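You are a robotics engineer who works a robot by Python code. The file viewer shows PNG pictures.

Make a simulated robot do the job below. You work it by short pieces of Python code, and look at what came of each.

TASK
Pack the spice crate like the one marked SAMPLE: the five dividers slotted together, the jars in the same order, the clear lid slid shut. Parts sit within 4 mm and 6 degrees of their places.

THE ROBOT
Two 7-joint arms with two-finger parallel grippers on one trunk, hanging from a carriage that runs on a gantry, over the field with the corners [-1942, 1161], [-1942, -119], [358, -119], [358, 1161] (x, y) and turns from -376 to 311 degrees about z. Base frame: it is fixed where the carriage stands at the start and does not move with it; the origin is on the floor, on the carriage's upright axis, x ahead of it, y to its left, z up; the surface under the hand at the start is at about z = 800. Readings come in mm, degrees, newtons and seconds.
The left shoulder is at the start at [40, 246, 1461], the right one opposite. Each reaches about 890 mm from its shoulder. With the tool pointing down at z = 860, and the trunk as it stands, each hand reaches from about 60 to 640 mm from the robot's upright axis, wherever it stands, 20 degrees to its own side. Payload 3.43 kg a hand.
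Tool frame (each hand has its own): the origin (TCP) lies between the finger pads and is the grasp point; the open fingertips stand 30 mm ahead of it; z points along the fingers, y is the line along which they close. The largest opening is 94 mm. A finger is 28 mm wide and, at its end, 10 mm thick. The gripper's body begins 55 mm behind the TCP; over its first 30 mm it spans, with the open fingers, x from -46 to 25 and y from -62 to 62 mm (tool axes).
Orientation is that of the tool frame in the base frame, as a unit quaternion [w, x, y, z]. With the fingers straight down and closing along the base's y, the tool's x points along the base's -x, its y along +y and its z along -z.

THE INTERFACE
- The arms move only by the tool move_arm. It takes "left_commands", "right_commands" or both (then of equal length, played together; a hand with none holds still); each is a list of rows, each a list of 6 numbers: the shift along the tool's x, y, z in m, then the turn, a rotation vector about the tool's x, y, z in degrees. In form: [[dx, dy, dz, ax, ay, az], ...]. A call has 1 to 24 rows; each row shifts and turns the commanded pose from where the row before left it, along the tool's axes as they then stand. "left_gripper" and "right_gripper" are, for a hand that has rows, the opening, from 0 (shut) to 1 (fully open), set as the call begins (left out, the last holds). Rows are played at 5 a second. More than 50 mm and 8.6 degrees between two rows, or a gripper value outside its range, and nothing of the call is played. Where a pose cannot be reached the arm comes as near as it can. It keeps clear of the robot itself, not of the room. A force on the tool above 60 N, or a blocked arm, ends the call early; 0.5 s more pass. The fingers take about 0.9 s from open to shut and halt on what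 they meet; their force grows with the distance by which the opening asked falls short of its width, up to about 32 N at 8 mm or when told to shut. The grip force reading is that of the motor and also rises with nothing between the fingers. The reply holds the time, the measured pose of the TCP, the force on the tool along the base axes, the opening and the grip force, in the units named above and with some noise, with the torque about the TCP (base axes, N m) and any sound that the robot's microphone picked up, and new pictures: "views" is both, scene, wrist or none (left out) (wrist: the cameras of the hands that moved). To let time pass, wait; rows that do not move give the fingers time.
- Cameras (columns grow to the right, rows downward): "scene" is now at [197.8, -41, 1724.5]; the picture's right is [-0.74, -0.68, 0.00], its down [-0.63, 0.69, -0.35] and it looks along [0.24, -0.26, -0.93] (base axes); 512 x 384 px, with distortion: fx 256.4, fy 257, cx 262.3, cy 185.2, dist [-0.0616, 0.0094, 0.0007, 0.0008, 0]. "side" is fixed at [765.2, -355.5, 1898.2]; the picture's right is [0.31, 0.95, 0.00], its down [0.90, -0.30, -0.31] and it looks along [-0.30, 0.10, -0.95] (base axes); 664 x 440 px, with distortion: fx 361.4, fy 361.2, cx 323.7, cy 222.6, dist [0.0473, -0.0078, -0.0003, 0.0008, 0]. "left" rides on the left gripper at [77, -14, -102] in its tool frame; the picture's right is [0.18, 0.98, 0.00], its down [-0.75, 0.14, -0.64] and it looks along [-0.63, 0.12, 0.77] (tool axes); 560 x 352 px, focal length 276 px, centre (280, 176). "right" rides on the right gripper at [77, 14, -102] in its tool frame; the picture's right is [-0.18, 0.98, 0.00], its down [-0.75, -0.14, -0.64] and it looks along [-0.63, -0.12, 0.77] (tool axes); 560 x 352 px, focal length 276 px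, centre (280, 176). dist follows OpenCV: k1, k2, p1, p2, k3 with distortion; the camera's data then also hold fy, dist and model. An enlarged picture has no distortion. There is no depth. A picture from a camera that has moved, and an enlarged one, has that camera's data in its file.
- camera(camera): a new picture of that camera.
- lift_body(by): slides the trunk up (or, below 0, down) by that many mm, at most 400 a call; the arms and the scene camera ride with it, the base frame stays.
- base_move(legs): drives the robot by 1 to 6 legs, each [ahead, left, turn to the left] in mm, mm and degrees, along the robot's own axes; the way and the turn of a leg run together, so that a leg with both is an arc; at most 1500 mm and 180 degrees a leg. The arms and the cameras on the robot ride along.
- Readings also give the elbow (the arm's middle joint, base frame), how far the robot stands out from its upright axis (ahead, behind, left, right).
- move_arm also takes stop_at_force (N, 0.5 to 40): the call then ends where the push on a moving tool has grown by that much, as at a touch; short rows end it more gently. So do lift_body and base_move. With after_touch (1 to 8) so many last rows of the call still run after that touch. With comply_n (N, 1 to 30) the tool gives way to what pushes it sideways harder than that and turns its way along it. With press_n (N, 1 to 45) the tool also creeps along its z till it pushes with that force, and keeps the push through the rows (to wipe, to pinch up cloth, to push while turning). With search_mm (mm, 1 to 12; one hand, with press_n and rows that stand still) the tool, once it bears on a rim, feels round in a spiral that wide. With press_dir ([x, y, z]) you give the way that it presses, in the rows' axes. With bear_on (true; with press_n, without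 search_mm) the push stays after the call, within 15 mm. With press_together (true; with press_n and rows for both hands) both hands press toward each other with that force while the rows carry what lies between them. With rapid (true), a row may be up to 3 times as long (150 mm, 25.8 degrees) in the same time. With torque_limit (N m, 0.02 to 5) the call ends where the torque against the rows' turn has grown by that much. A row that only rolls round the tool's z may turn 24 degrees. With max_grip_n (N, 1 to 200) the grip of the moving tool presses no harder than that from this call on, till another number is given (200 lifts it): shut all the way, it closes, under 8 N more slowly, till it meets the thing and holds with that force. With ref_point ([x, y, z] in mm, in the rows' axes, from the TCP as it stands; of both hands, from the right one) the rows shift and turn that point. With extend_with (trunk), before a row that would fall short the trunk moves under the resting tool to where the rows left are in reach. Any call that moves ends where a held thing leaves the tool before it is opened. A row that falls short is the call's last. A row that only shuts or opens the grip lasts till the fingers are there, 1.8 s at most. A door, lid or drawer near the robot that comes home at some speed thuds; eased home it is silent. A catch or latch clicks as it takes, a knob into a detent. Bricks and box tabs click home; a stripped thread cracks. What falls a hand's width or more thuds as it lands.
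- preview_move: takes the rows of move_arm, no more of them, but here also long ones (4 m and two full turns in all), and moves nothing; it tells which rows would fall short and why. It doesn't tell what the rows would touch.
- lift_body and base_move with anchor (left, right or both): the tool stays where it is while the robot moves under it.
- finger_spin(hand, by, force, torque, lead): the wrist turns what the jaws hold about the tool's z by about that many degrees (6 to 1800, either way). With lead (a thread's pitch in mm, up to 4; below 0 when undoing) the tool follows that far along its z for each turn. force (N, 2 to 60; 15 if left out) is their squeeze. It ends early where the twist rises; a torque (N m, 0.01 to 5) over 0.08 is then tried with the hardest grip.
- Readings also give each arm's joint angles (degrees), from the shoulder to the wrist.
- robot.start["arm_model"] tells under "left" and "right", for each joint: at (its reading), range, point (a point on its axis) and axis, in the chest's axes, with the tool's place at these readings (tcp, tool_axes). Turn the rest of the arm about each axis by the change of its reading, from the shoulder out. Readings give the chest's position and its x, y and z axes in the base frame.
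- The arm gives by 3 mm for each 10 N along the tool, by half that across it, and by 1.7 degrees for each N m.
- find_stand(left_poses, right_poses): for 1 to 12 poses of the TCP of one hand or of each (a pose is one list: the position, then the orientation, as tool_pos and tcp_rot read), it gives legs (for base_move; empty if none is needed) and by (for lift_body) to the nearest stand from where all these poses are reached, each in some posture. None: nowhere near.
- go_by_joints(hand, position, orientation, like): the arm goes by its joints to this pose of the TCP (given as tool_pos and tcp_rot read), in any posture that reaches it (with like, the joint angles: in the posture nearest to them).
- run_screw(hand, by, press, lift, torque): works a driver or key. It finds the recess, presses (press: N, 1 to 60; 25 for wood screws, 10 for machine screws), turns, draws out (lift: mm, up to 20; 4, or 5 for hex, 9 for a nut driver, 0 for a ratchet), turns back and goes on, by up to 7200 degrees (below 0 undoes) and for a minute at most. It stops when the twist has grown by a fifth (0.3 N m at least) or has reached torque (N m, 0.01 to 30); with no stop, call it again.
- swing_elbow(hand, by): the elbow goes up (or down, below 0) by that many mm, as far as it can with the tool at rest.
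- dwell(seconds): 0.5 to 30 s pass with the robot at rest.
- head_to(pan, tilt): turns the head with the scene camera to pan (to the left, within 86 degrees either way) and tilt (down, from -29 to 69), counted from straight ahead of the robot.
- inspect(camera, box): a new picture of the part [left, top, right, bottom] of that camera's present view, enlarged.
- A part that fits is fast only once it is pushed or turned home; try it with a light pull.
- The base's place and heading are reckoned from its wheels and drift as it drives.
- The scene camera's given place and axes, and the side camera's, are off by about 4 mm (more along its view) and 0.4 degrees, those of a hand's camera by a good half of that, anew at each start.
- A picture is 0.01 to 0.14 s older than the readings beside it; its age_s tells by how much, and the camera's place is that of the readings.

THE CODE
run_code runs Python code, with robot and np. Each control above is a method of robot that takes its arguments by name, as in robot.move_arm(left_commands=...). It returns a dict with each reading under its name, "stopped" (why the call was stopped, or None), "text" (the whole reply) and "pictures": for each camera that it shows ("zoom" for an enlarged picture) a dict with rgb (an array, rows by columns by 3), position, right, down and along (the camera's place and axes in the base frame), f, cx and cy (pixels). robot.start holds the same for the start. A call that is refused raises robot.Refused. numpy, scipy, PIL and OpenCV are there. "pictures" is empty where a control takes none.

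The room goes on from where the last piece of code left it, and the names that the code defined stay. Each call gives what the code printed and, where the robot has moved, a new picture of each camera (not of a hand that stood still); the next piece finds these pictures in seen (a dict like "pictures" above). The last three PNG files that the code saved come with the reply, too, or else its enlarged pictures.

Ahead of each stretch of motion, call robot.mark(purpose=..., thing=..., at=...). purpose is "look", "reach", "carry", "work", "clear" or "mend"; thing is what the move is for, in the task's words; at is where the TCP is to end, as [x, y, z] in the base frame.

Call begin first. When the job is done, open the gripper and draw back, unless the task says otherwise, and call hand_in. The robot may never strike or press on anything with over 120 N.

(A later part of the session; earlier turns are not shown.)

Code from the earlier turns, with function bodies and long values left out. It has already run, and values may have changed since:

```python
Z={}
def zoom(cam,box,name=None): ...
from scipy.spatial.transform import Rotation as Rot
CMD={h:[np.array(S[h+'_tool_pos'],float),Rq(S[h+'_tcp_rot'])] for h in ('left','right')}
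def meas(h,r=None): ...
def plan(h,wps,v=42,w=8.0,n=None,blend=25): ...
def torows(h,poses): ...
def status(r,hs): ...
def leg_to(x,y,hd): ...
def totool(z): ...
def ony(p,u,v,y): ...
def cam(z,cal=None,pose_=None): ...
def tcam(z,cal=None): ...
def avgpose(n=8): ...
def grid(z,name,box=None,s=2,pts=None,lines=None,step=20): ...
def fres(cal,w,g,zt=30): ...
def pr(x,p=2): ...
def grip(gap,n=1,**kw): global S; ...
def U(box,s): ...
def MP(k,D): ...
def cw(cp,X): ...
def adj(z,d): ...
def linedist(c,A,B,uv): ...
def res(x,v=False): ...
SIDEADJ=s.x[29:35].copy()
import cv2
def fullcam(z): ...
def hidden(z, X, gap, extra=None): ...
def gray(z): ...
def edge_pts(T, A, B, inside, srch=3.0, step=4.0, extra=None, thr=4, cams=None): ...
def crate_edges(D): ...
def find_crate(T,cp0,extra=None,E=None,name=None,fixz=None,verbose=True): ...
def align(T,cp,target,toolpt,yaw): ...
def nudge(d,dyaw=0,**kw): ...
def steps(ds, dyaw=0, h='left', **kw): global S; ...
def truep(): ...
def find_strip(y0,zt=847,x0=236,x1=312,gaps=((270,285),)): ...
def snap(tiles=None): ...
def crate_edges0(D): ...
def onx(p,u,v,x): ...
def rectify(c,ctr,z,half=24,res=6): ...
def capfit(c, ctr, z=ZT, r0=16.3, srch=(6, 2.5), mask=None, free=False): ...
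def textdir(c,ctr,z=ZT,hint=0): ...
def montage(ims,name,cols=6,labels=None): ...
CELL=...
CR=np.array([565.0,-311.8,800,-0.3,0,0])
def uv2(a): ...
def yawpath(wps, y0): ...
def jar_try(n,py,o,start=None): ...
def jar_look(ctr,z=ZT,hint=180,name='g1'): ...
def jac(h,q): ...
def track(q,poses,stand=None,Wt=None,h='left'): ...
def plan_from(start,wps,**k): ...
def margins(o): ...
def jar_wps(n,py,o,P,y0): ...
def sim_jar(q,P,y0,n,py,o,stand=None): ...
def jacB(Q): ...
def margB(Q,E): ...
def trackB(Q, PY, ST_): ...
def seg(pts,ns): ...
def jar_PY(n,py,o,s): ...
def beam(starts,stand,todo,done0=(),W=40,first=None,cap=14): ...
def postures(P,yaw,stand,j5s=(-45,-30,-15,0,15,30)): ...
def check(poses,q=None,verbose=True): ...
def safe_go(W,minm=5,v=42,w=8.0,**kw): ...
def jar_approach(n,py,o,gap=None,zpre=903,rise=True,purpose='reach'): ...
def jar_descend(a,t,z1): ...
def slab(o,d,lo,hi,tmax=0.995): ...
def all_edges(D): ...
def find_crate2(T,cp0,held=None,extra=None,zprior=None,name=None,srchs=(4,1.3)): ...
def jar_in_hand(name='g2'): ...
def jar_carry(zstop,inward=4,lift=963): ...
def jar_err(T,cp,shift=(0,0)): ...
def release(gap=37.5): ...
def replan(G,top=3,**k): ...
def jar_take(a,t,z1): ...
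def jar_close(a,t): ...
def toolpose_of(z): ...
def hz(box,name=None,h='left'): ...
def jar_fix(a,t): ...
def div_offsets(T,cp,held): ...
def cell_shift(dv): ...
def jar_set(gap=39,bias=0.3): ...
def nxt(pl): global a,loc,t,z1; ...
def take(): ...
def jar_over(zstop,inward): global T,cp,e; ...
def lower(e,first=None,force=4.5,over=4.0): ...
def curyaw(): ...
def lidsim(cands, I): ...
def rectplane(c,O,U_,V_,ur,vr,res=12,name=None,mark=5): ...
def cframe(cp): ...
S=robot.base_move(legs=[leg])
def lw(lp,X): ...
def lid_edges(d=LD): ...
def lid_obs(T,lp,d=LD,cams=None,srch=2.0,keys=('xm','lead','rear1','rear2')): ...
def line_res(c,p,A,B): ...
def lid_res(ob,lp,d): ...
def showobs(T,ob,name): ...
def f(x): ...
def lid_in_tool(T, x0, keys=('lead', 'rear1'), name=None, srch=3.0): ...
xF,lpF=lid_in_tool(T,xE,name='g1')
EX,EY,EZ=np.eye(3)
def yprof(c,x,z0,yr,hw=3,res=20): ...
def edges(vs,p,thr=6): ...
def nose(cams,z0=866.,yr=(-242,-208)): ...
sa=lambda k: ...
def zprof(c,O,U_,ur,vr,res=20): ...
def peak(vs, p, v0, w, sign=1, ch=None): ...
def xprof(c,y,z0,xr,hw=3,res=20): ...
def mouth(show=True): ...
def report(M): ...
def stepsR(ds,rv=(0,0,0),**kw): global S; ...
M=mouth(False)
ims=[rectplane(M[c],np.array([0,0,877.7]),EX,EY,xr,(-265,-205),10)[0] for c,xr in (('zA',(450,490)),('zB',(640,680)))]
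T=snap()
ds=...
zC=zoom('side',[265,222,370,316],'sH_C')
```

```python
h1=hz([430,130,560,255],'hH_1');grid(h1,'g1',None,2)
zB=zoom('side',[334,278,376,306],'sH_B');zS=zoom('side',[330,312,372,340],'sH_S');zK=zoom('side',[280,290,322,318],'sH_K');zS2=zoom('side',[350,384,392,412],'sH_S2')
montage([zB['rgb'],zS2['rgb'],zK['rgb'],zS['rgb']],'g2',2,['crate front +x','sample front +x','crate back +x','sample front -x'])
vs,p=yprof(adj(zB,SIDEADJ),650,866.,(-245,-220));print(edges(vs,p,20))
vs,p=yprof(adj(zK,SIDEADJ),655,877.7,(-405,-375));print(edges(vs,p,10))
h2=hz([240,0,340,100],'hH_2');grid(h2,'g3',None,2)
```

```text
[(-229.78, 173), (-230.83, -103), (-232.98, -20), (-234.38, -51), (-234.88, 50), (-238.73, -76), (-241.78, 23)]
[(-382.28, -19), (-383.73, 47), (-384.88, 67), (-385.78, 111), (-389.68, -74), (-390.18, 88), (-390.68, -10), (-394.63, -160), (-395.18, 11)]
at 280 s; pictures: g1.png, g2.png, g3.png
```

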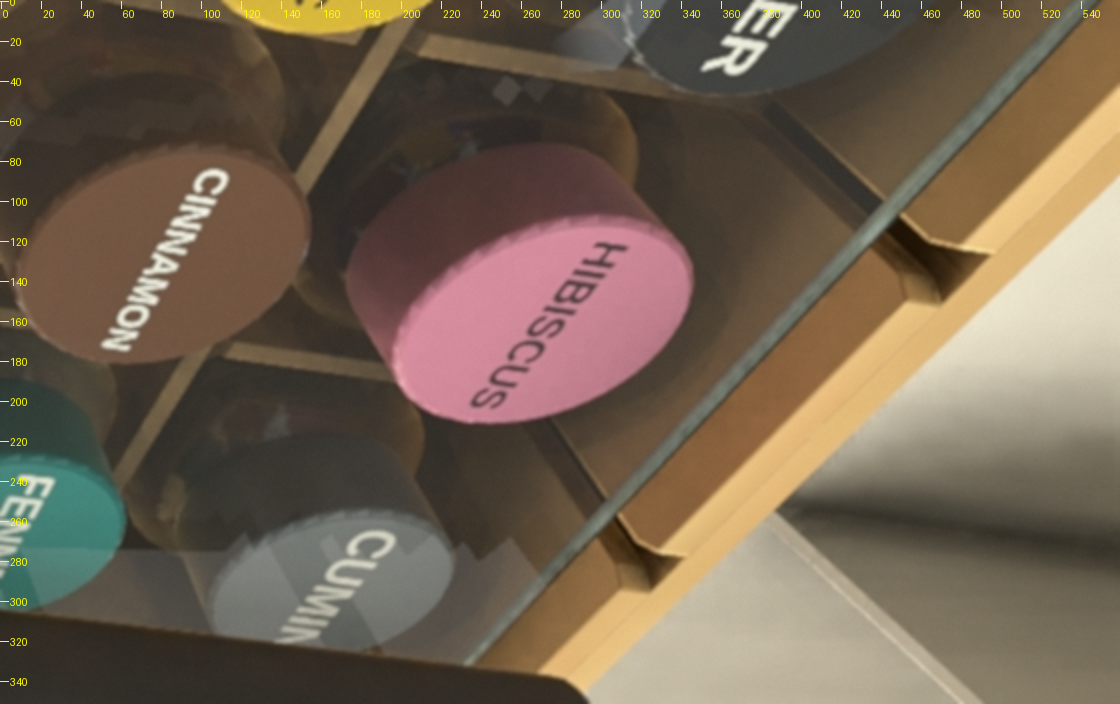

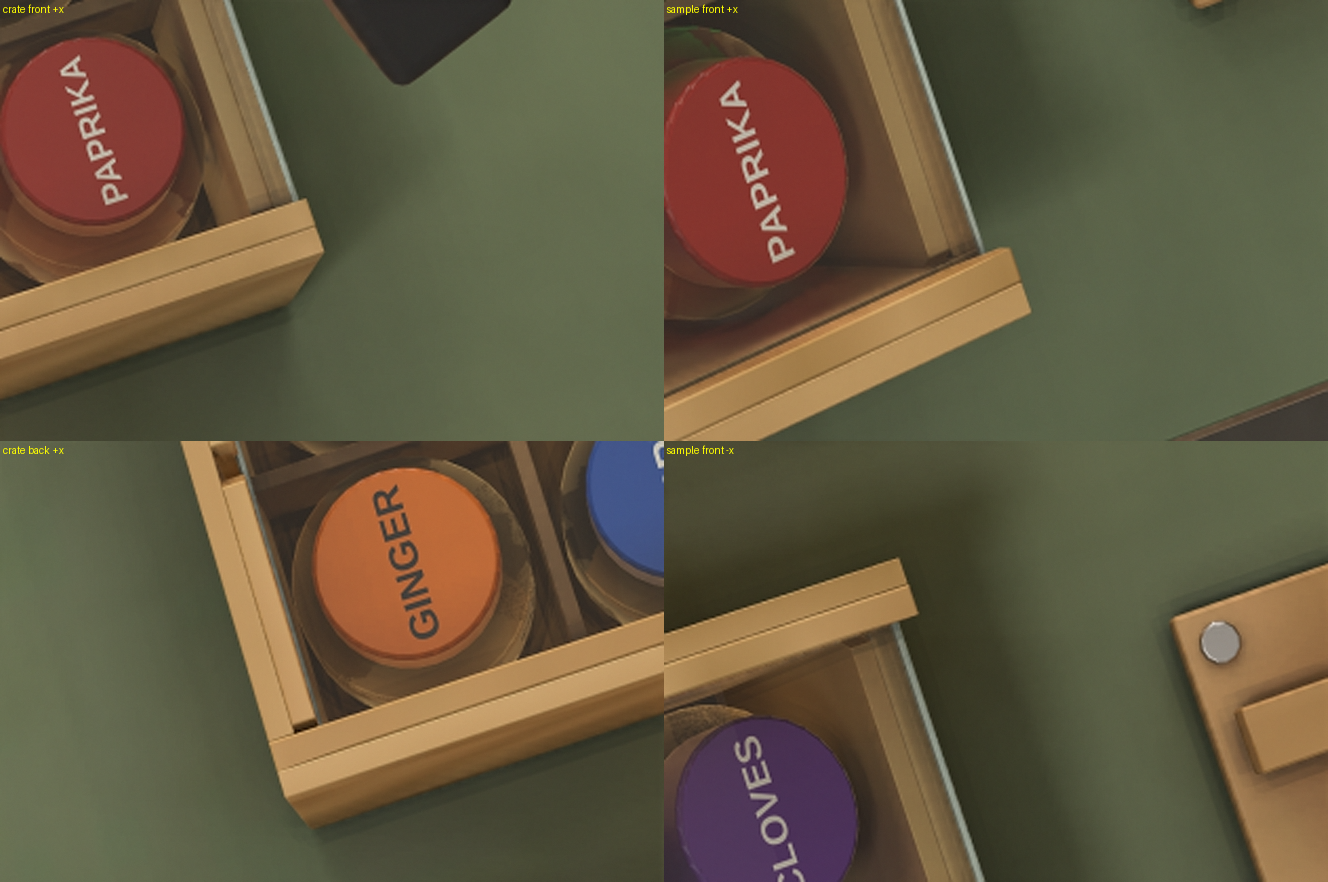

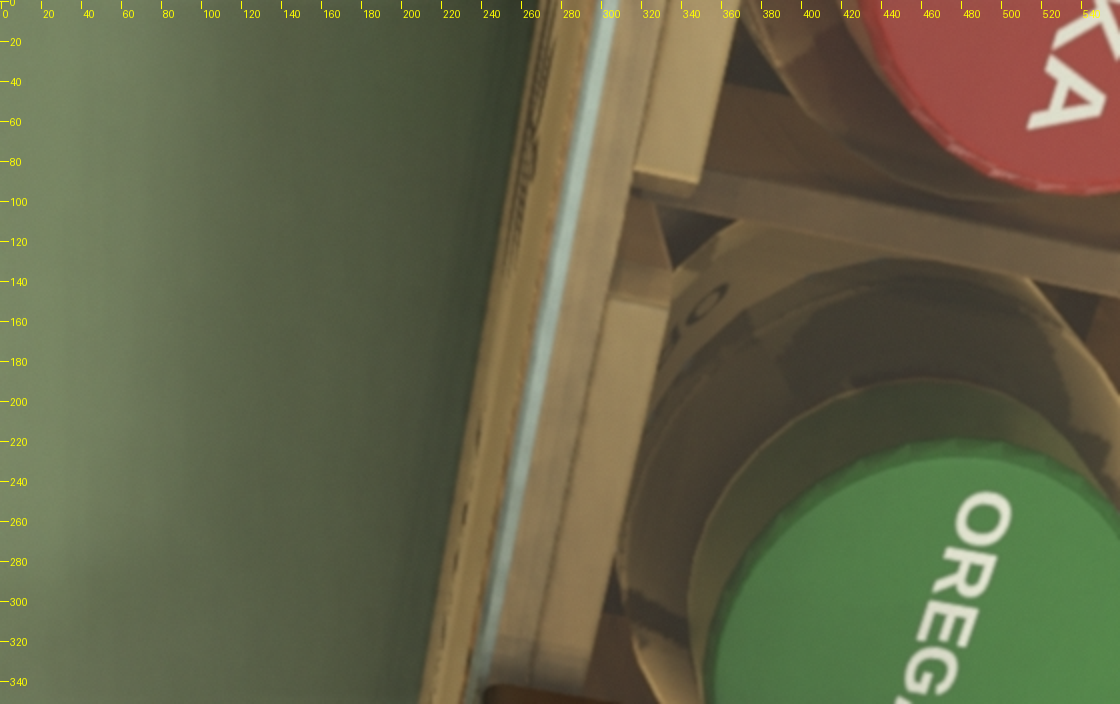

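```python
robot.mark(purpose='clear',thing='clear lid',at=[600,-130,1030])
grip(26)
P=CMD['left'][0];y0=curyaw()
r=safe_go([([P[0],P[1],945],y0,15),([600,-130,1030],y0)],lg=30) if S['left_finger_gap']>22 else None
zC=zoom('side',[265,222,370,316],'sI_C');zc=zoom('scene',[185,100,315,222],'cI')
```

```text
t 281.4 stopped: None
  left P [ 563.6 -234.5  902.2] yaw -0.23 err [0.5 1.4 1. ] [ 0.11 -0.08  0.27] F [0.3, 0.5, 0.5] T [0.0, 0.0, 0.02] gap 26.3 grip 0.1 q [10, 3, -2, 60, -9, -70, -85]
margins {'j1': 55, 'j4': 39, 'j5': 66, 'j6': 15, 'j7': 81, 'el': 3} end q [-11, -4, 13, 105, -18, -93, -91]
NOT MOVED: margin
at 281 s; pictures: scene, left, side, 1285_zoom.png, 1286_zoom.png
```

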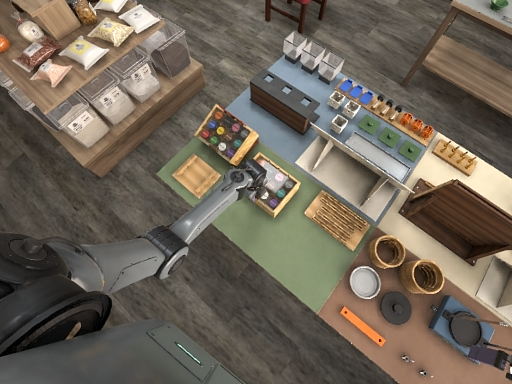

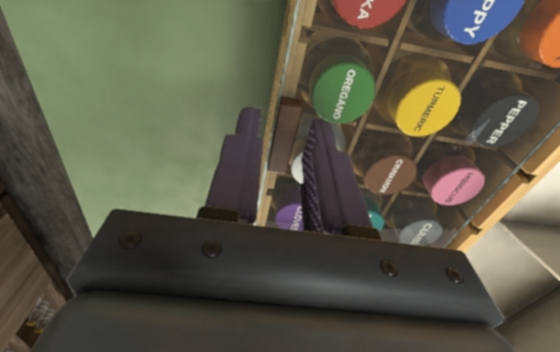

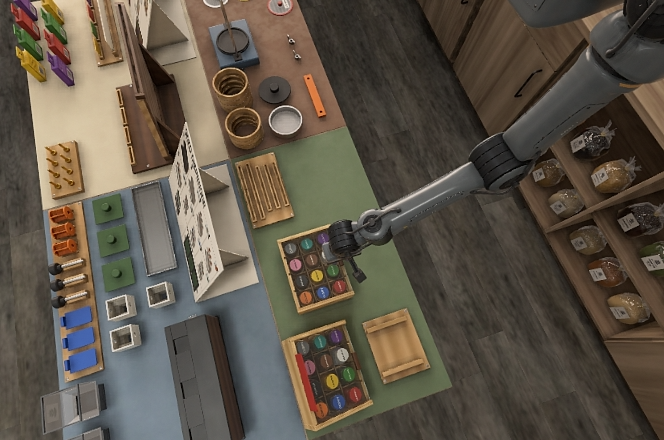

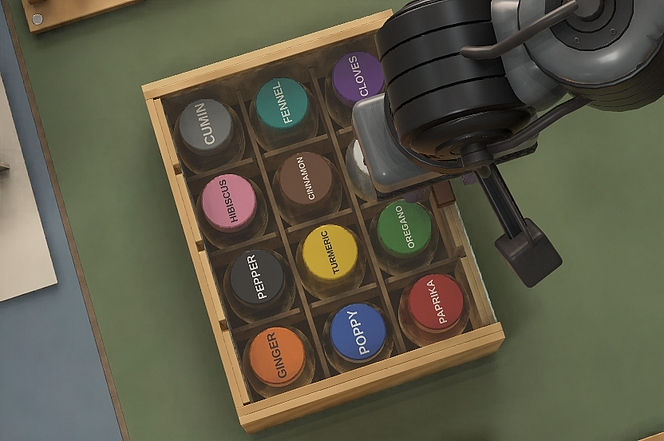

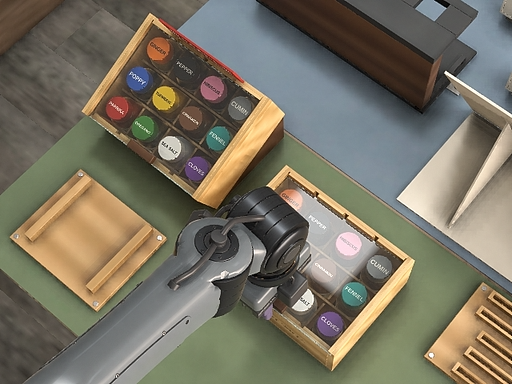

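```python
P=CMD['left'][0];y0=curyaw();best=None
for E in [(660,-130,1000),(690,-130,1000),(700,-110,1000),(680,-150,1010)]:
    W=[([P[0],P[1],945],y0,15),(list(E),y0)];m=check(plan('left',W))
    if best is None or m>best[0]+2: best=(m,W,E)
print(best[0],best[2])
robot.mark(purpose='clear',thing='clear lid',at=list(best[2]))
r=safe_go(best[1],minm=8,lg=70)
zC=zoom('side',[265,222,370,316],'sJ_C');zc=zoom('scene',[185,100,315,222],'cJ')
```

```text
margins {'j1': 59, 'j4': 46, 'j5': 61, 'j6': 19, 'j7': 77, 'el': 9} end q [-7, -2, 22, 96, -23, -89, -95]
margins {'j1': 61, 'j4': 45, 'j5': 59, 'j6': 19, 'j7': 74, 'el': 12} end q [-5, -2, 27, 94, -25, -89, -98]
margins {'j1': 59, 'j4': 46, 'j5': 58, 'j6': 19, 'j7': 72, 'el': 9} end q [-7, -3, 30, 96, -26, -89, -100]
margins {'j1': 63, 'j4': 45, 'j5': 61, 'j6': 18, 'j7': 75, 'el': 12} end q [-3, -2, 25, 94, -23, -90, -97]
11.516692517138083 (690, -130, 1000)
margins {'j1': 61, 'j4': 45, 'j5': 59, 'j6': 19, 'j7': 74, 'el': 12} end q [-5, -2, 27, 94, -25, -89, -98]
t 283.2 stopped: None
  left P [ 692.  -129.3 1001.2] yaw -0.80 err [2.  0.7 1.2] [-0.23 -0.11 -0.3 ] F [-0.7, -0.9, 0.8] T [-0.02, 0.01, 0.01] gap 69.9 grip 0.1 q [-5, -2, 28, 94, -27, -88, -97]
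  rows 7 took 1.8
at 283 s; pictures: scene, left, side, 1290_zoom.png, 1291_zoom.png
```

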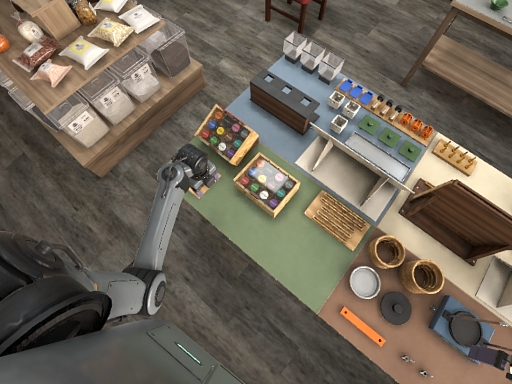

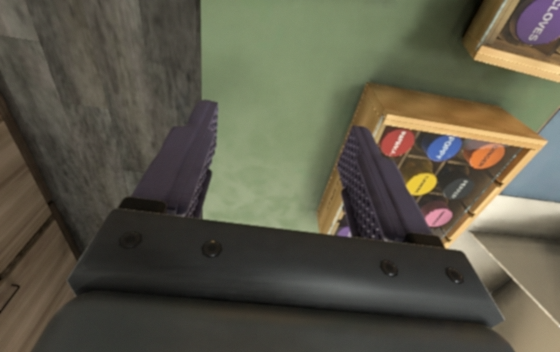

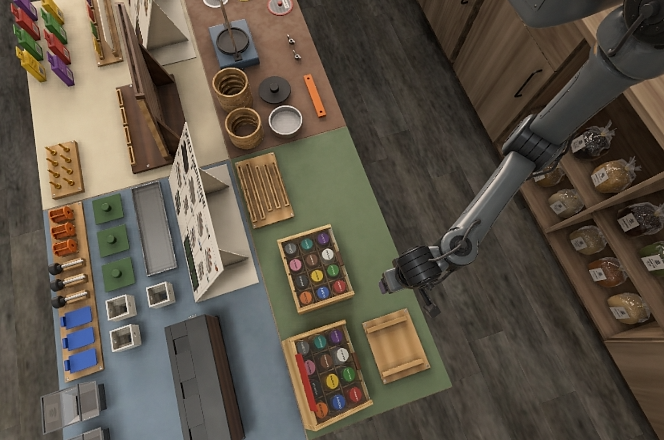

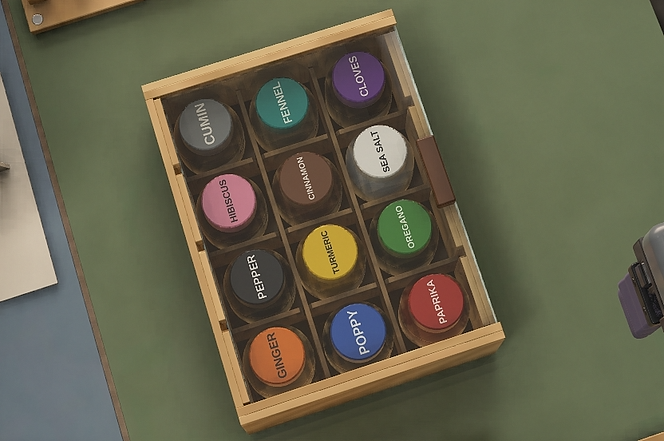

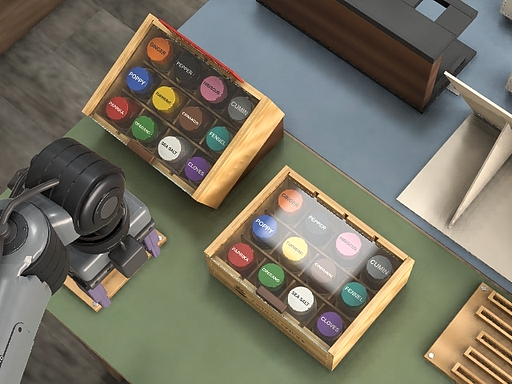

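```python
zA=adj(zoom('side',[312,212,354,240]),SIDEADJ);zB=adj(zoom('side',[334,278,376,306]),SIDEADJ);zK=adj(zoom('side',[280,290,322,318]),SIDEADJ);zJ=adj(zoom('side',[266,234,308,262]),SIDEADJ)
for nm,c,x in (('front -x',zA,482),('front +x',zB,650)):
    vs,p=yprof(c,x,866.,(-245,-220));print(nm,edges(vs,p,20))
for nm,c,x in (('back -x',zJ,478),('back +x',zK,655)):
    vs,p=yprof(c,x,877.7,(-405,-375));print(nm,edges(vs,p,10))
c=adj(Z['sJ_C'],SIDEADJ)
for n,(X,Y) in CELL.items():
    w=cw(CR,np.array([X,Y,0.]))[:2];ctr,r_,k=capfit(c,w,863,srch=(4,2));print(n,(ctr-w).round(1),'text %.1f'%textdir(c,ctr,863,180),end=' | ')
a=robot.start['pictures']['side']['rgb'];b=robot.camera(camera='side')['pictures']['side']['rgb']
d=np.clip(np.abs(cv2.GaussianBlur(a,(0,0),1).astype(int)-cv2.GaussianBlur(b,(0,0),1).astype(int))*3,0,255).astype(np.uint8)
montage([a,b,d],'g1',2,['start','now','difference'])
```

```text
front -x [(-228.38, 152), (-229.28, 50), (-229.83, -94), (-233.08, -43), (-233.63, 31), (-237.43, -83)]
front +x [(-229.93, 190), (-231.03, -146), (-234.38, -59), (-234.88, 59), (-238.78, -105), (-241.78, 21)]
back -x [(-383.43, 18), (-384.43, 149), (-388.53, -83), (-389.03, 105), (-393.43, -141)]
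back +x [(-382.28, -18), (-383.73, 46), (-384.88, 67), (-385.78, 113), (-389.73, -73), (-390.18, 90), (-390.68, -10), (-394.63, -161), (-395.18, 11)]
paprika [-0.8  1.3] text 179.8 | oregano [-0.5 -2.3] text 179.8 | salt [-0.4 -1.9] text 179.8 | cloves [-0.8  0.4] text 180.0 | poppy [1.6 0.5] text 179.8 | turmeric [ 0.2 -0.9] text 179.5 | cinnamon [ 1.5 -1.3] text 179.5 | fennel [ 0.6 -1.1] text 180.2 | ginger [-0.1 -0.5] text 179.2 | pepper [0.8 1.7] text 179.2 | hibiscus [ 0.2 -1.1] text 179.8 | cumin [-1.1 -1.2] text 179.2 |
at 283 s; pictures: g1.png
```

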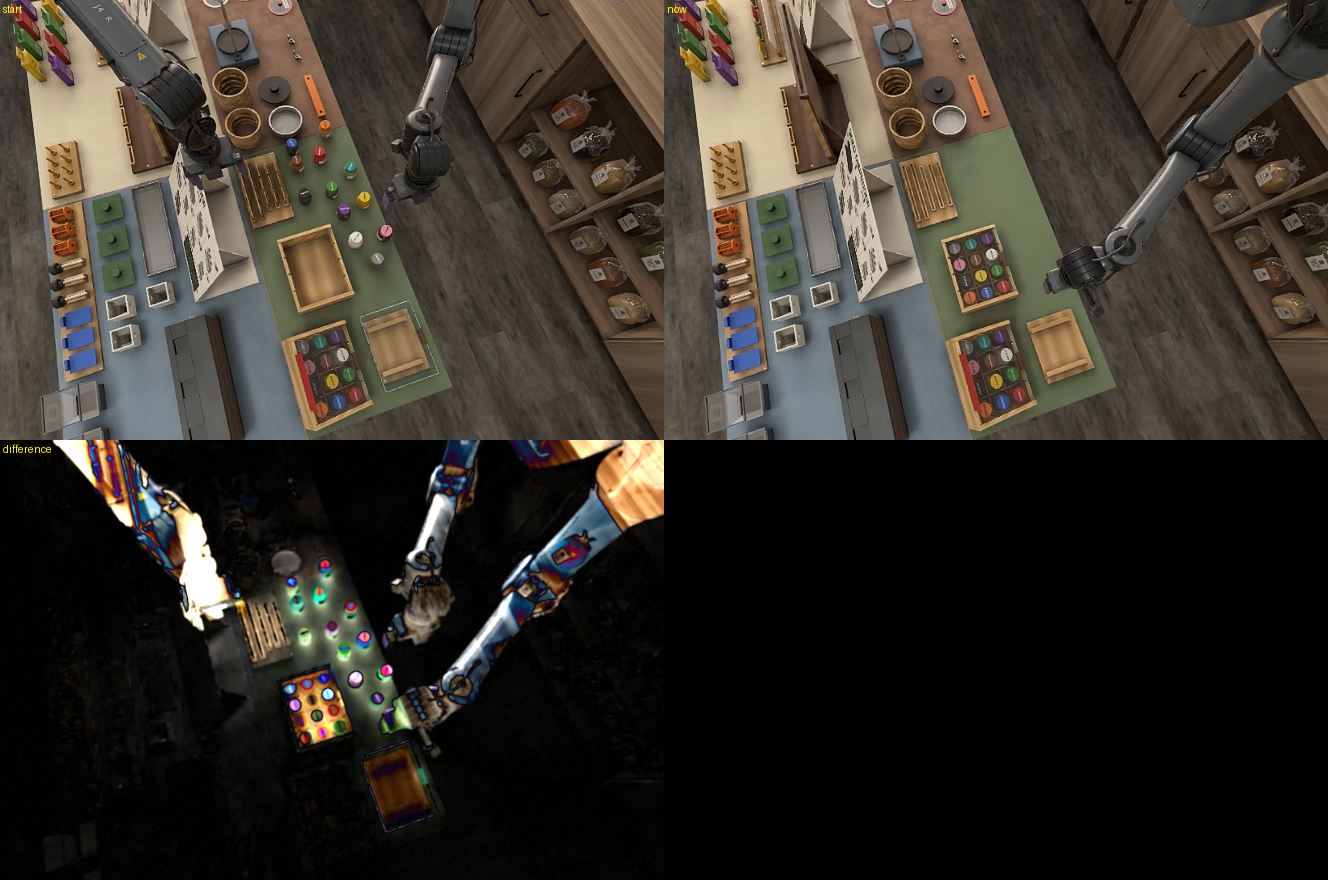

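Request:
hand_in()

```text
Handed in.
```

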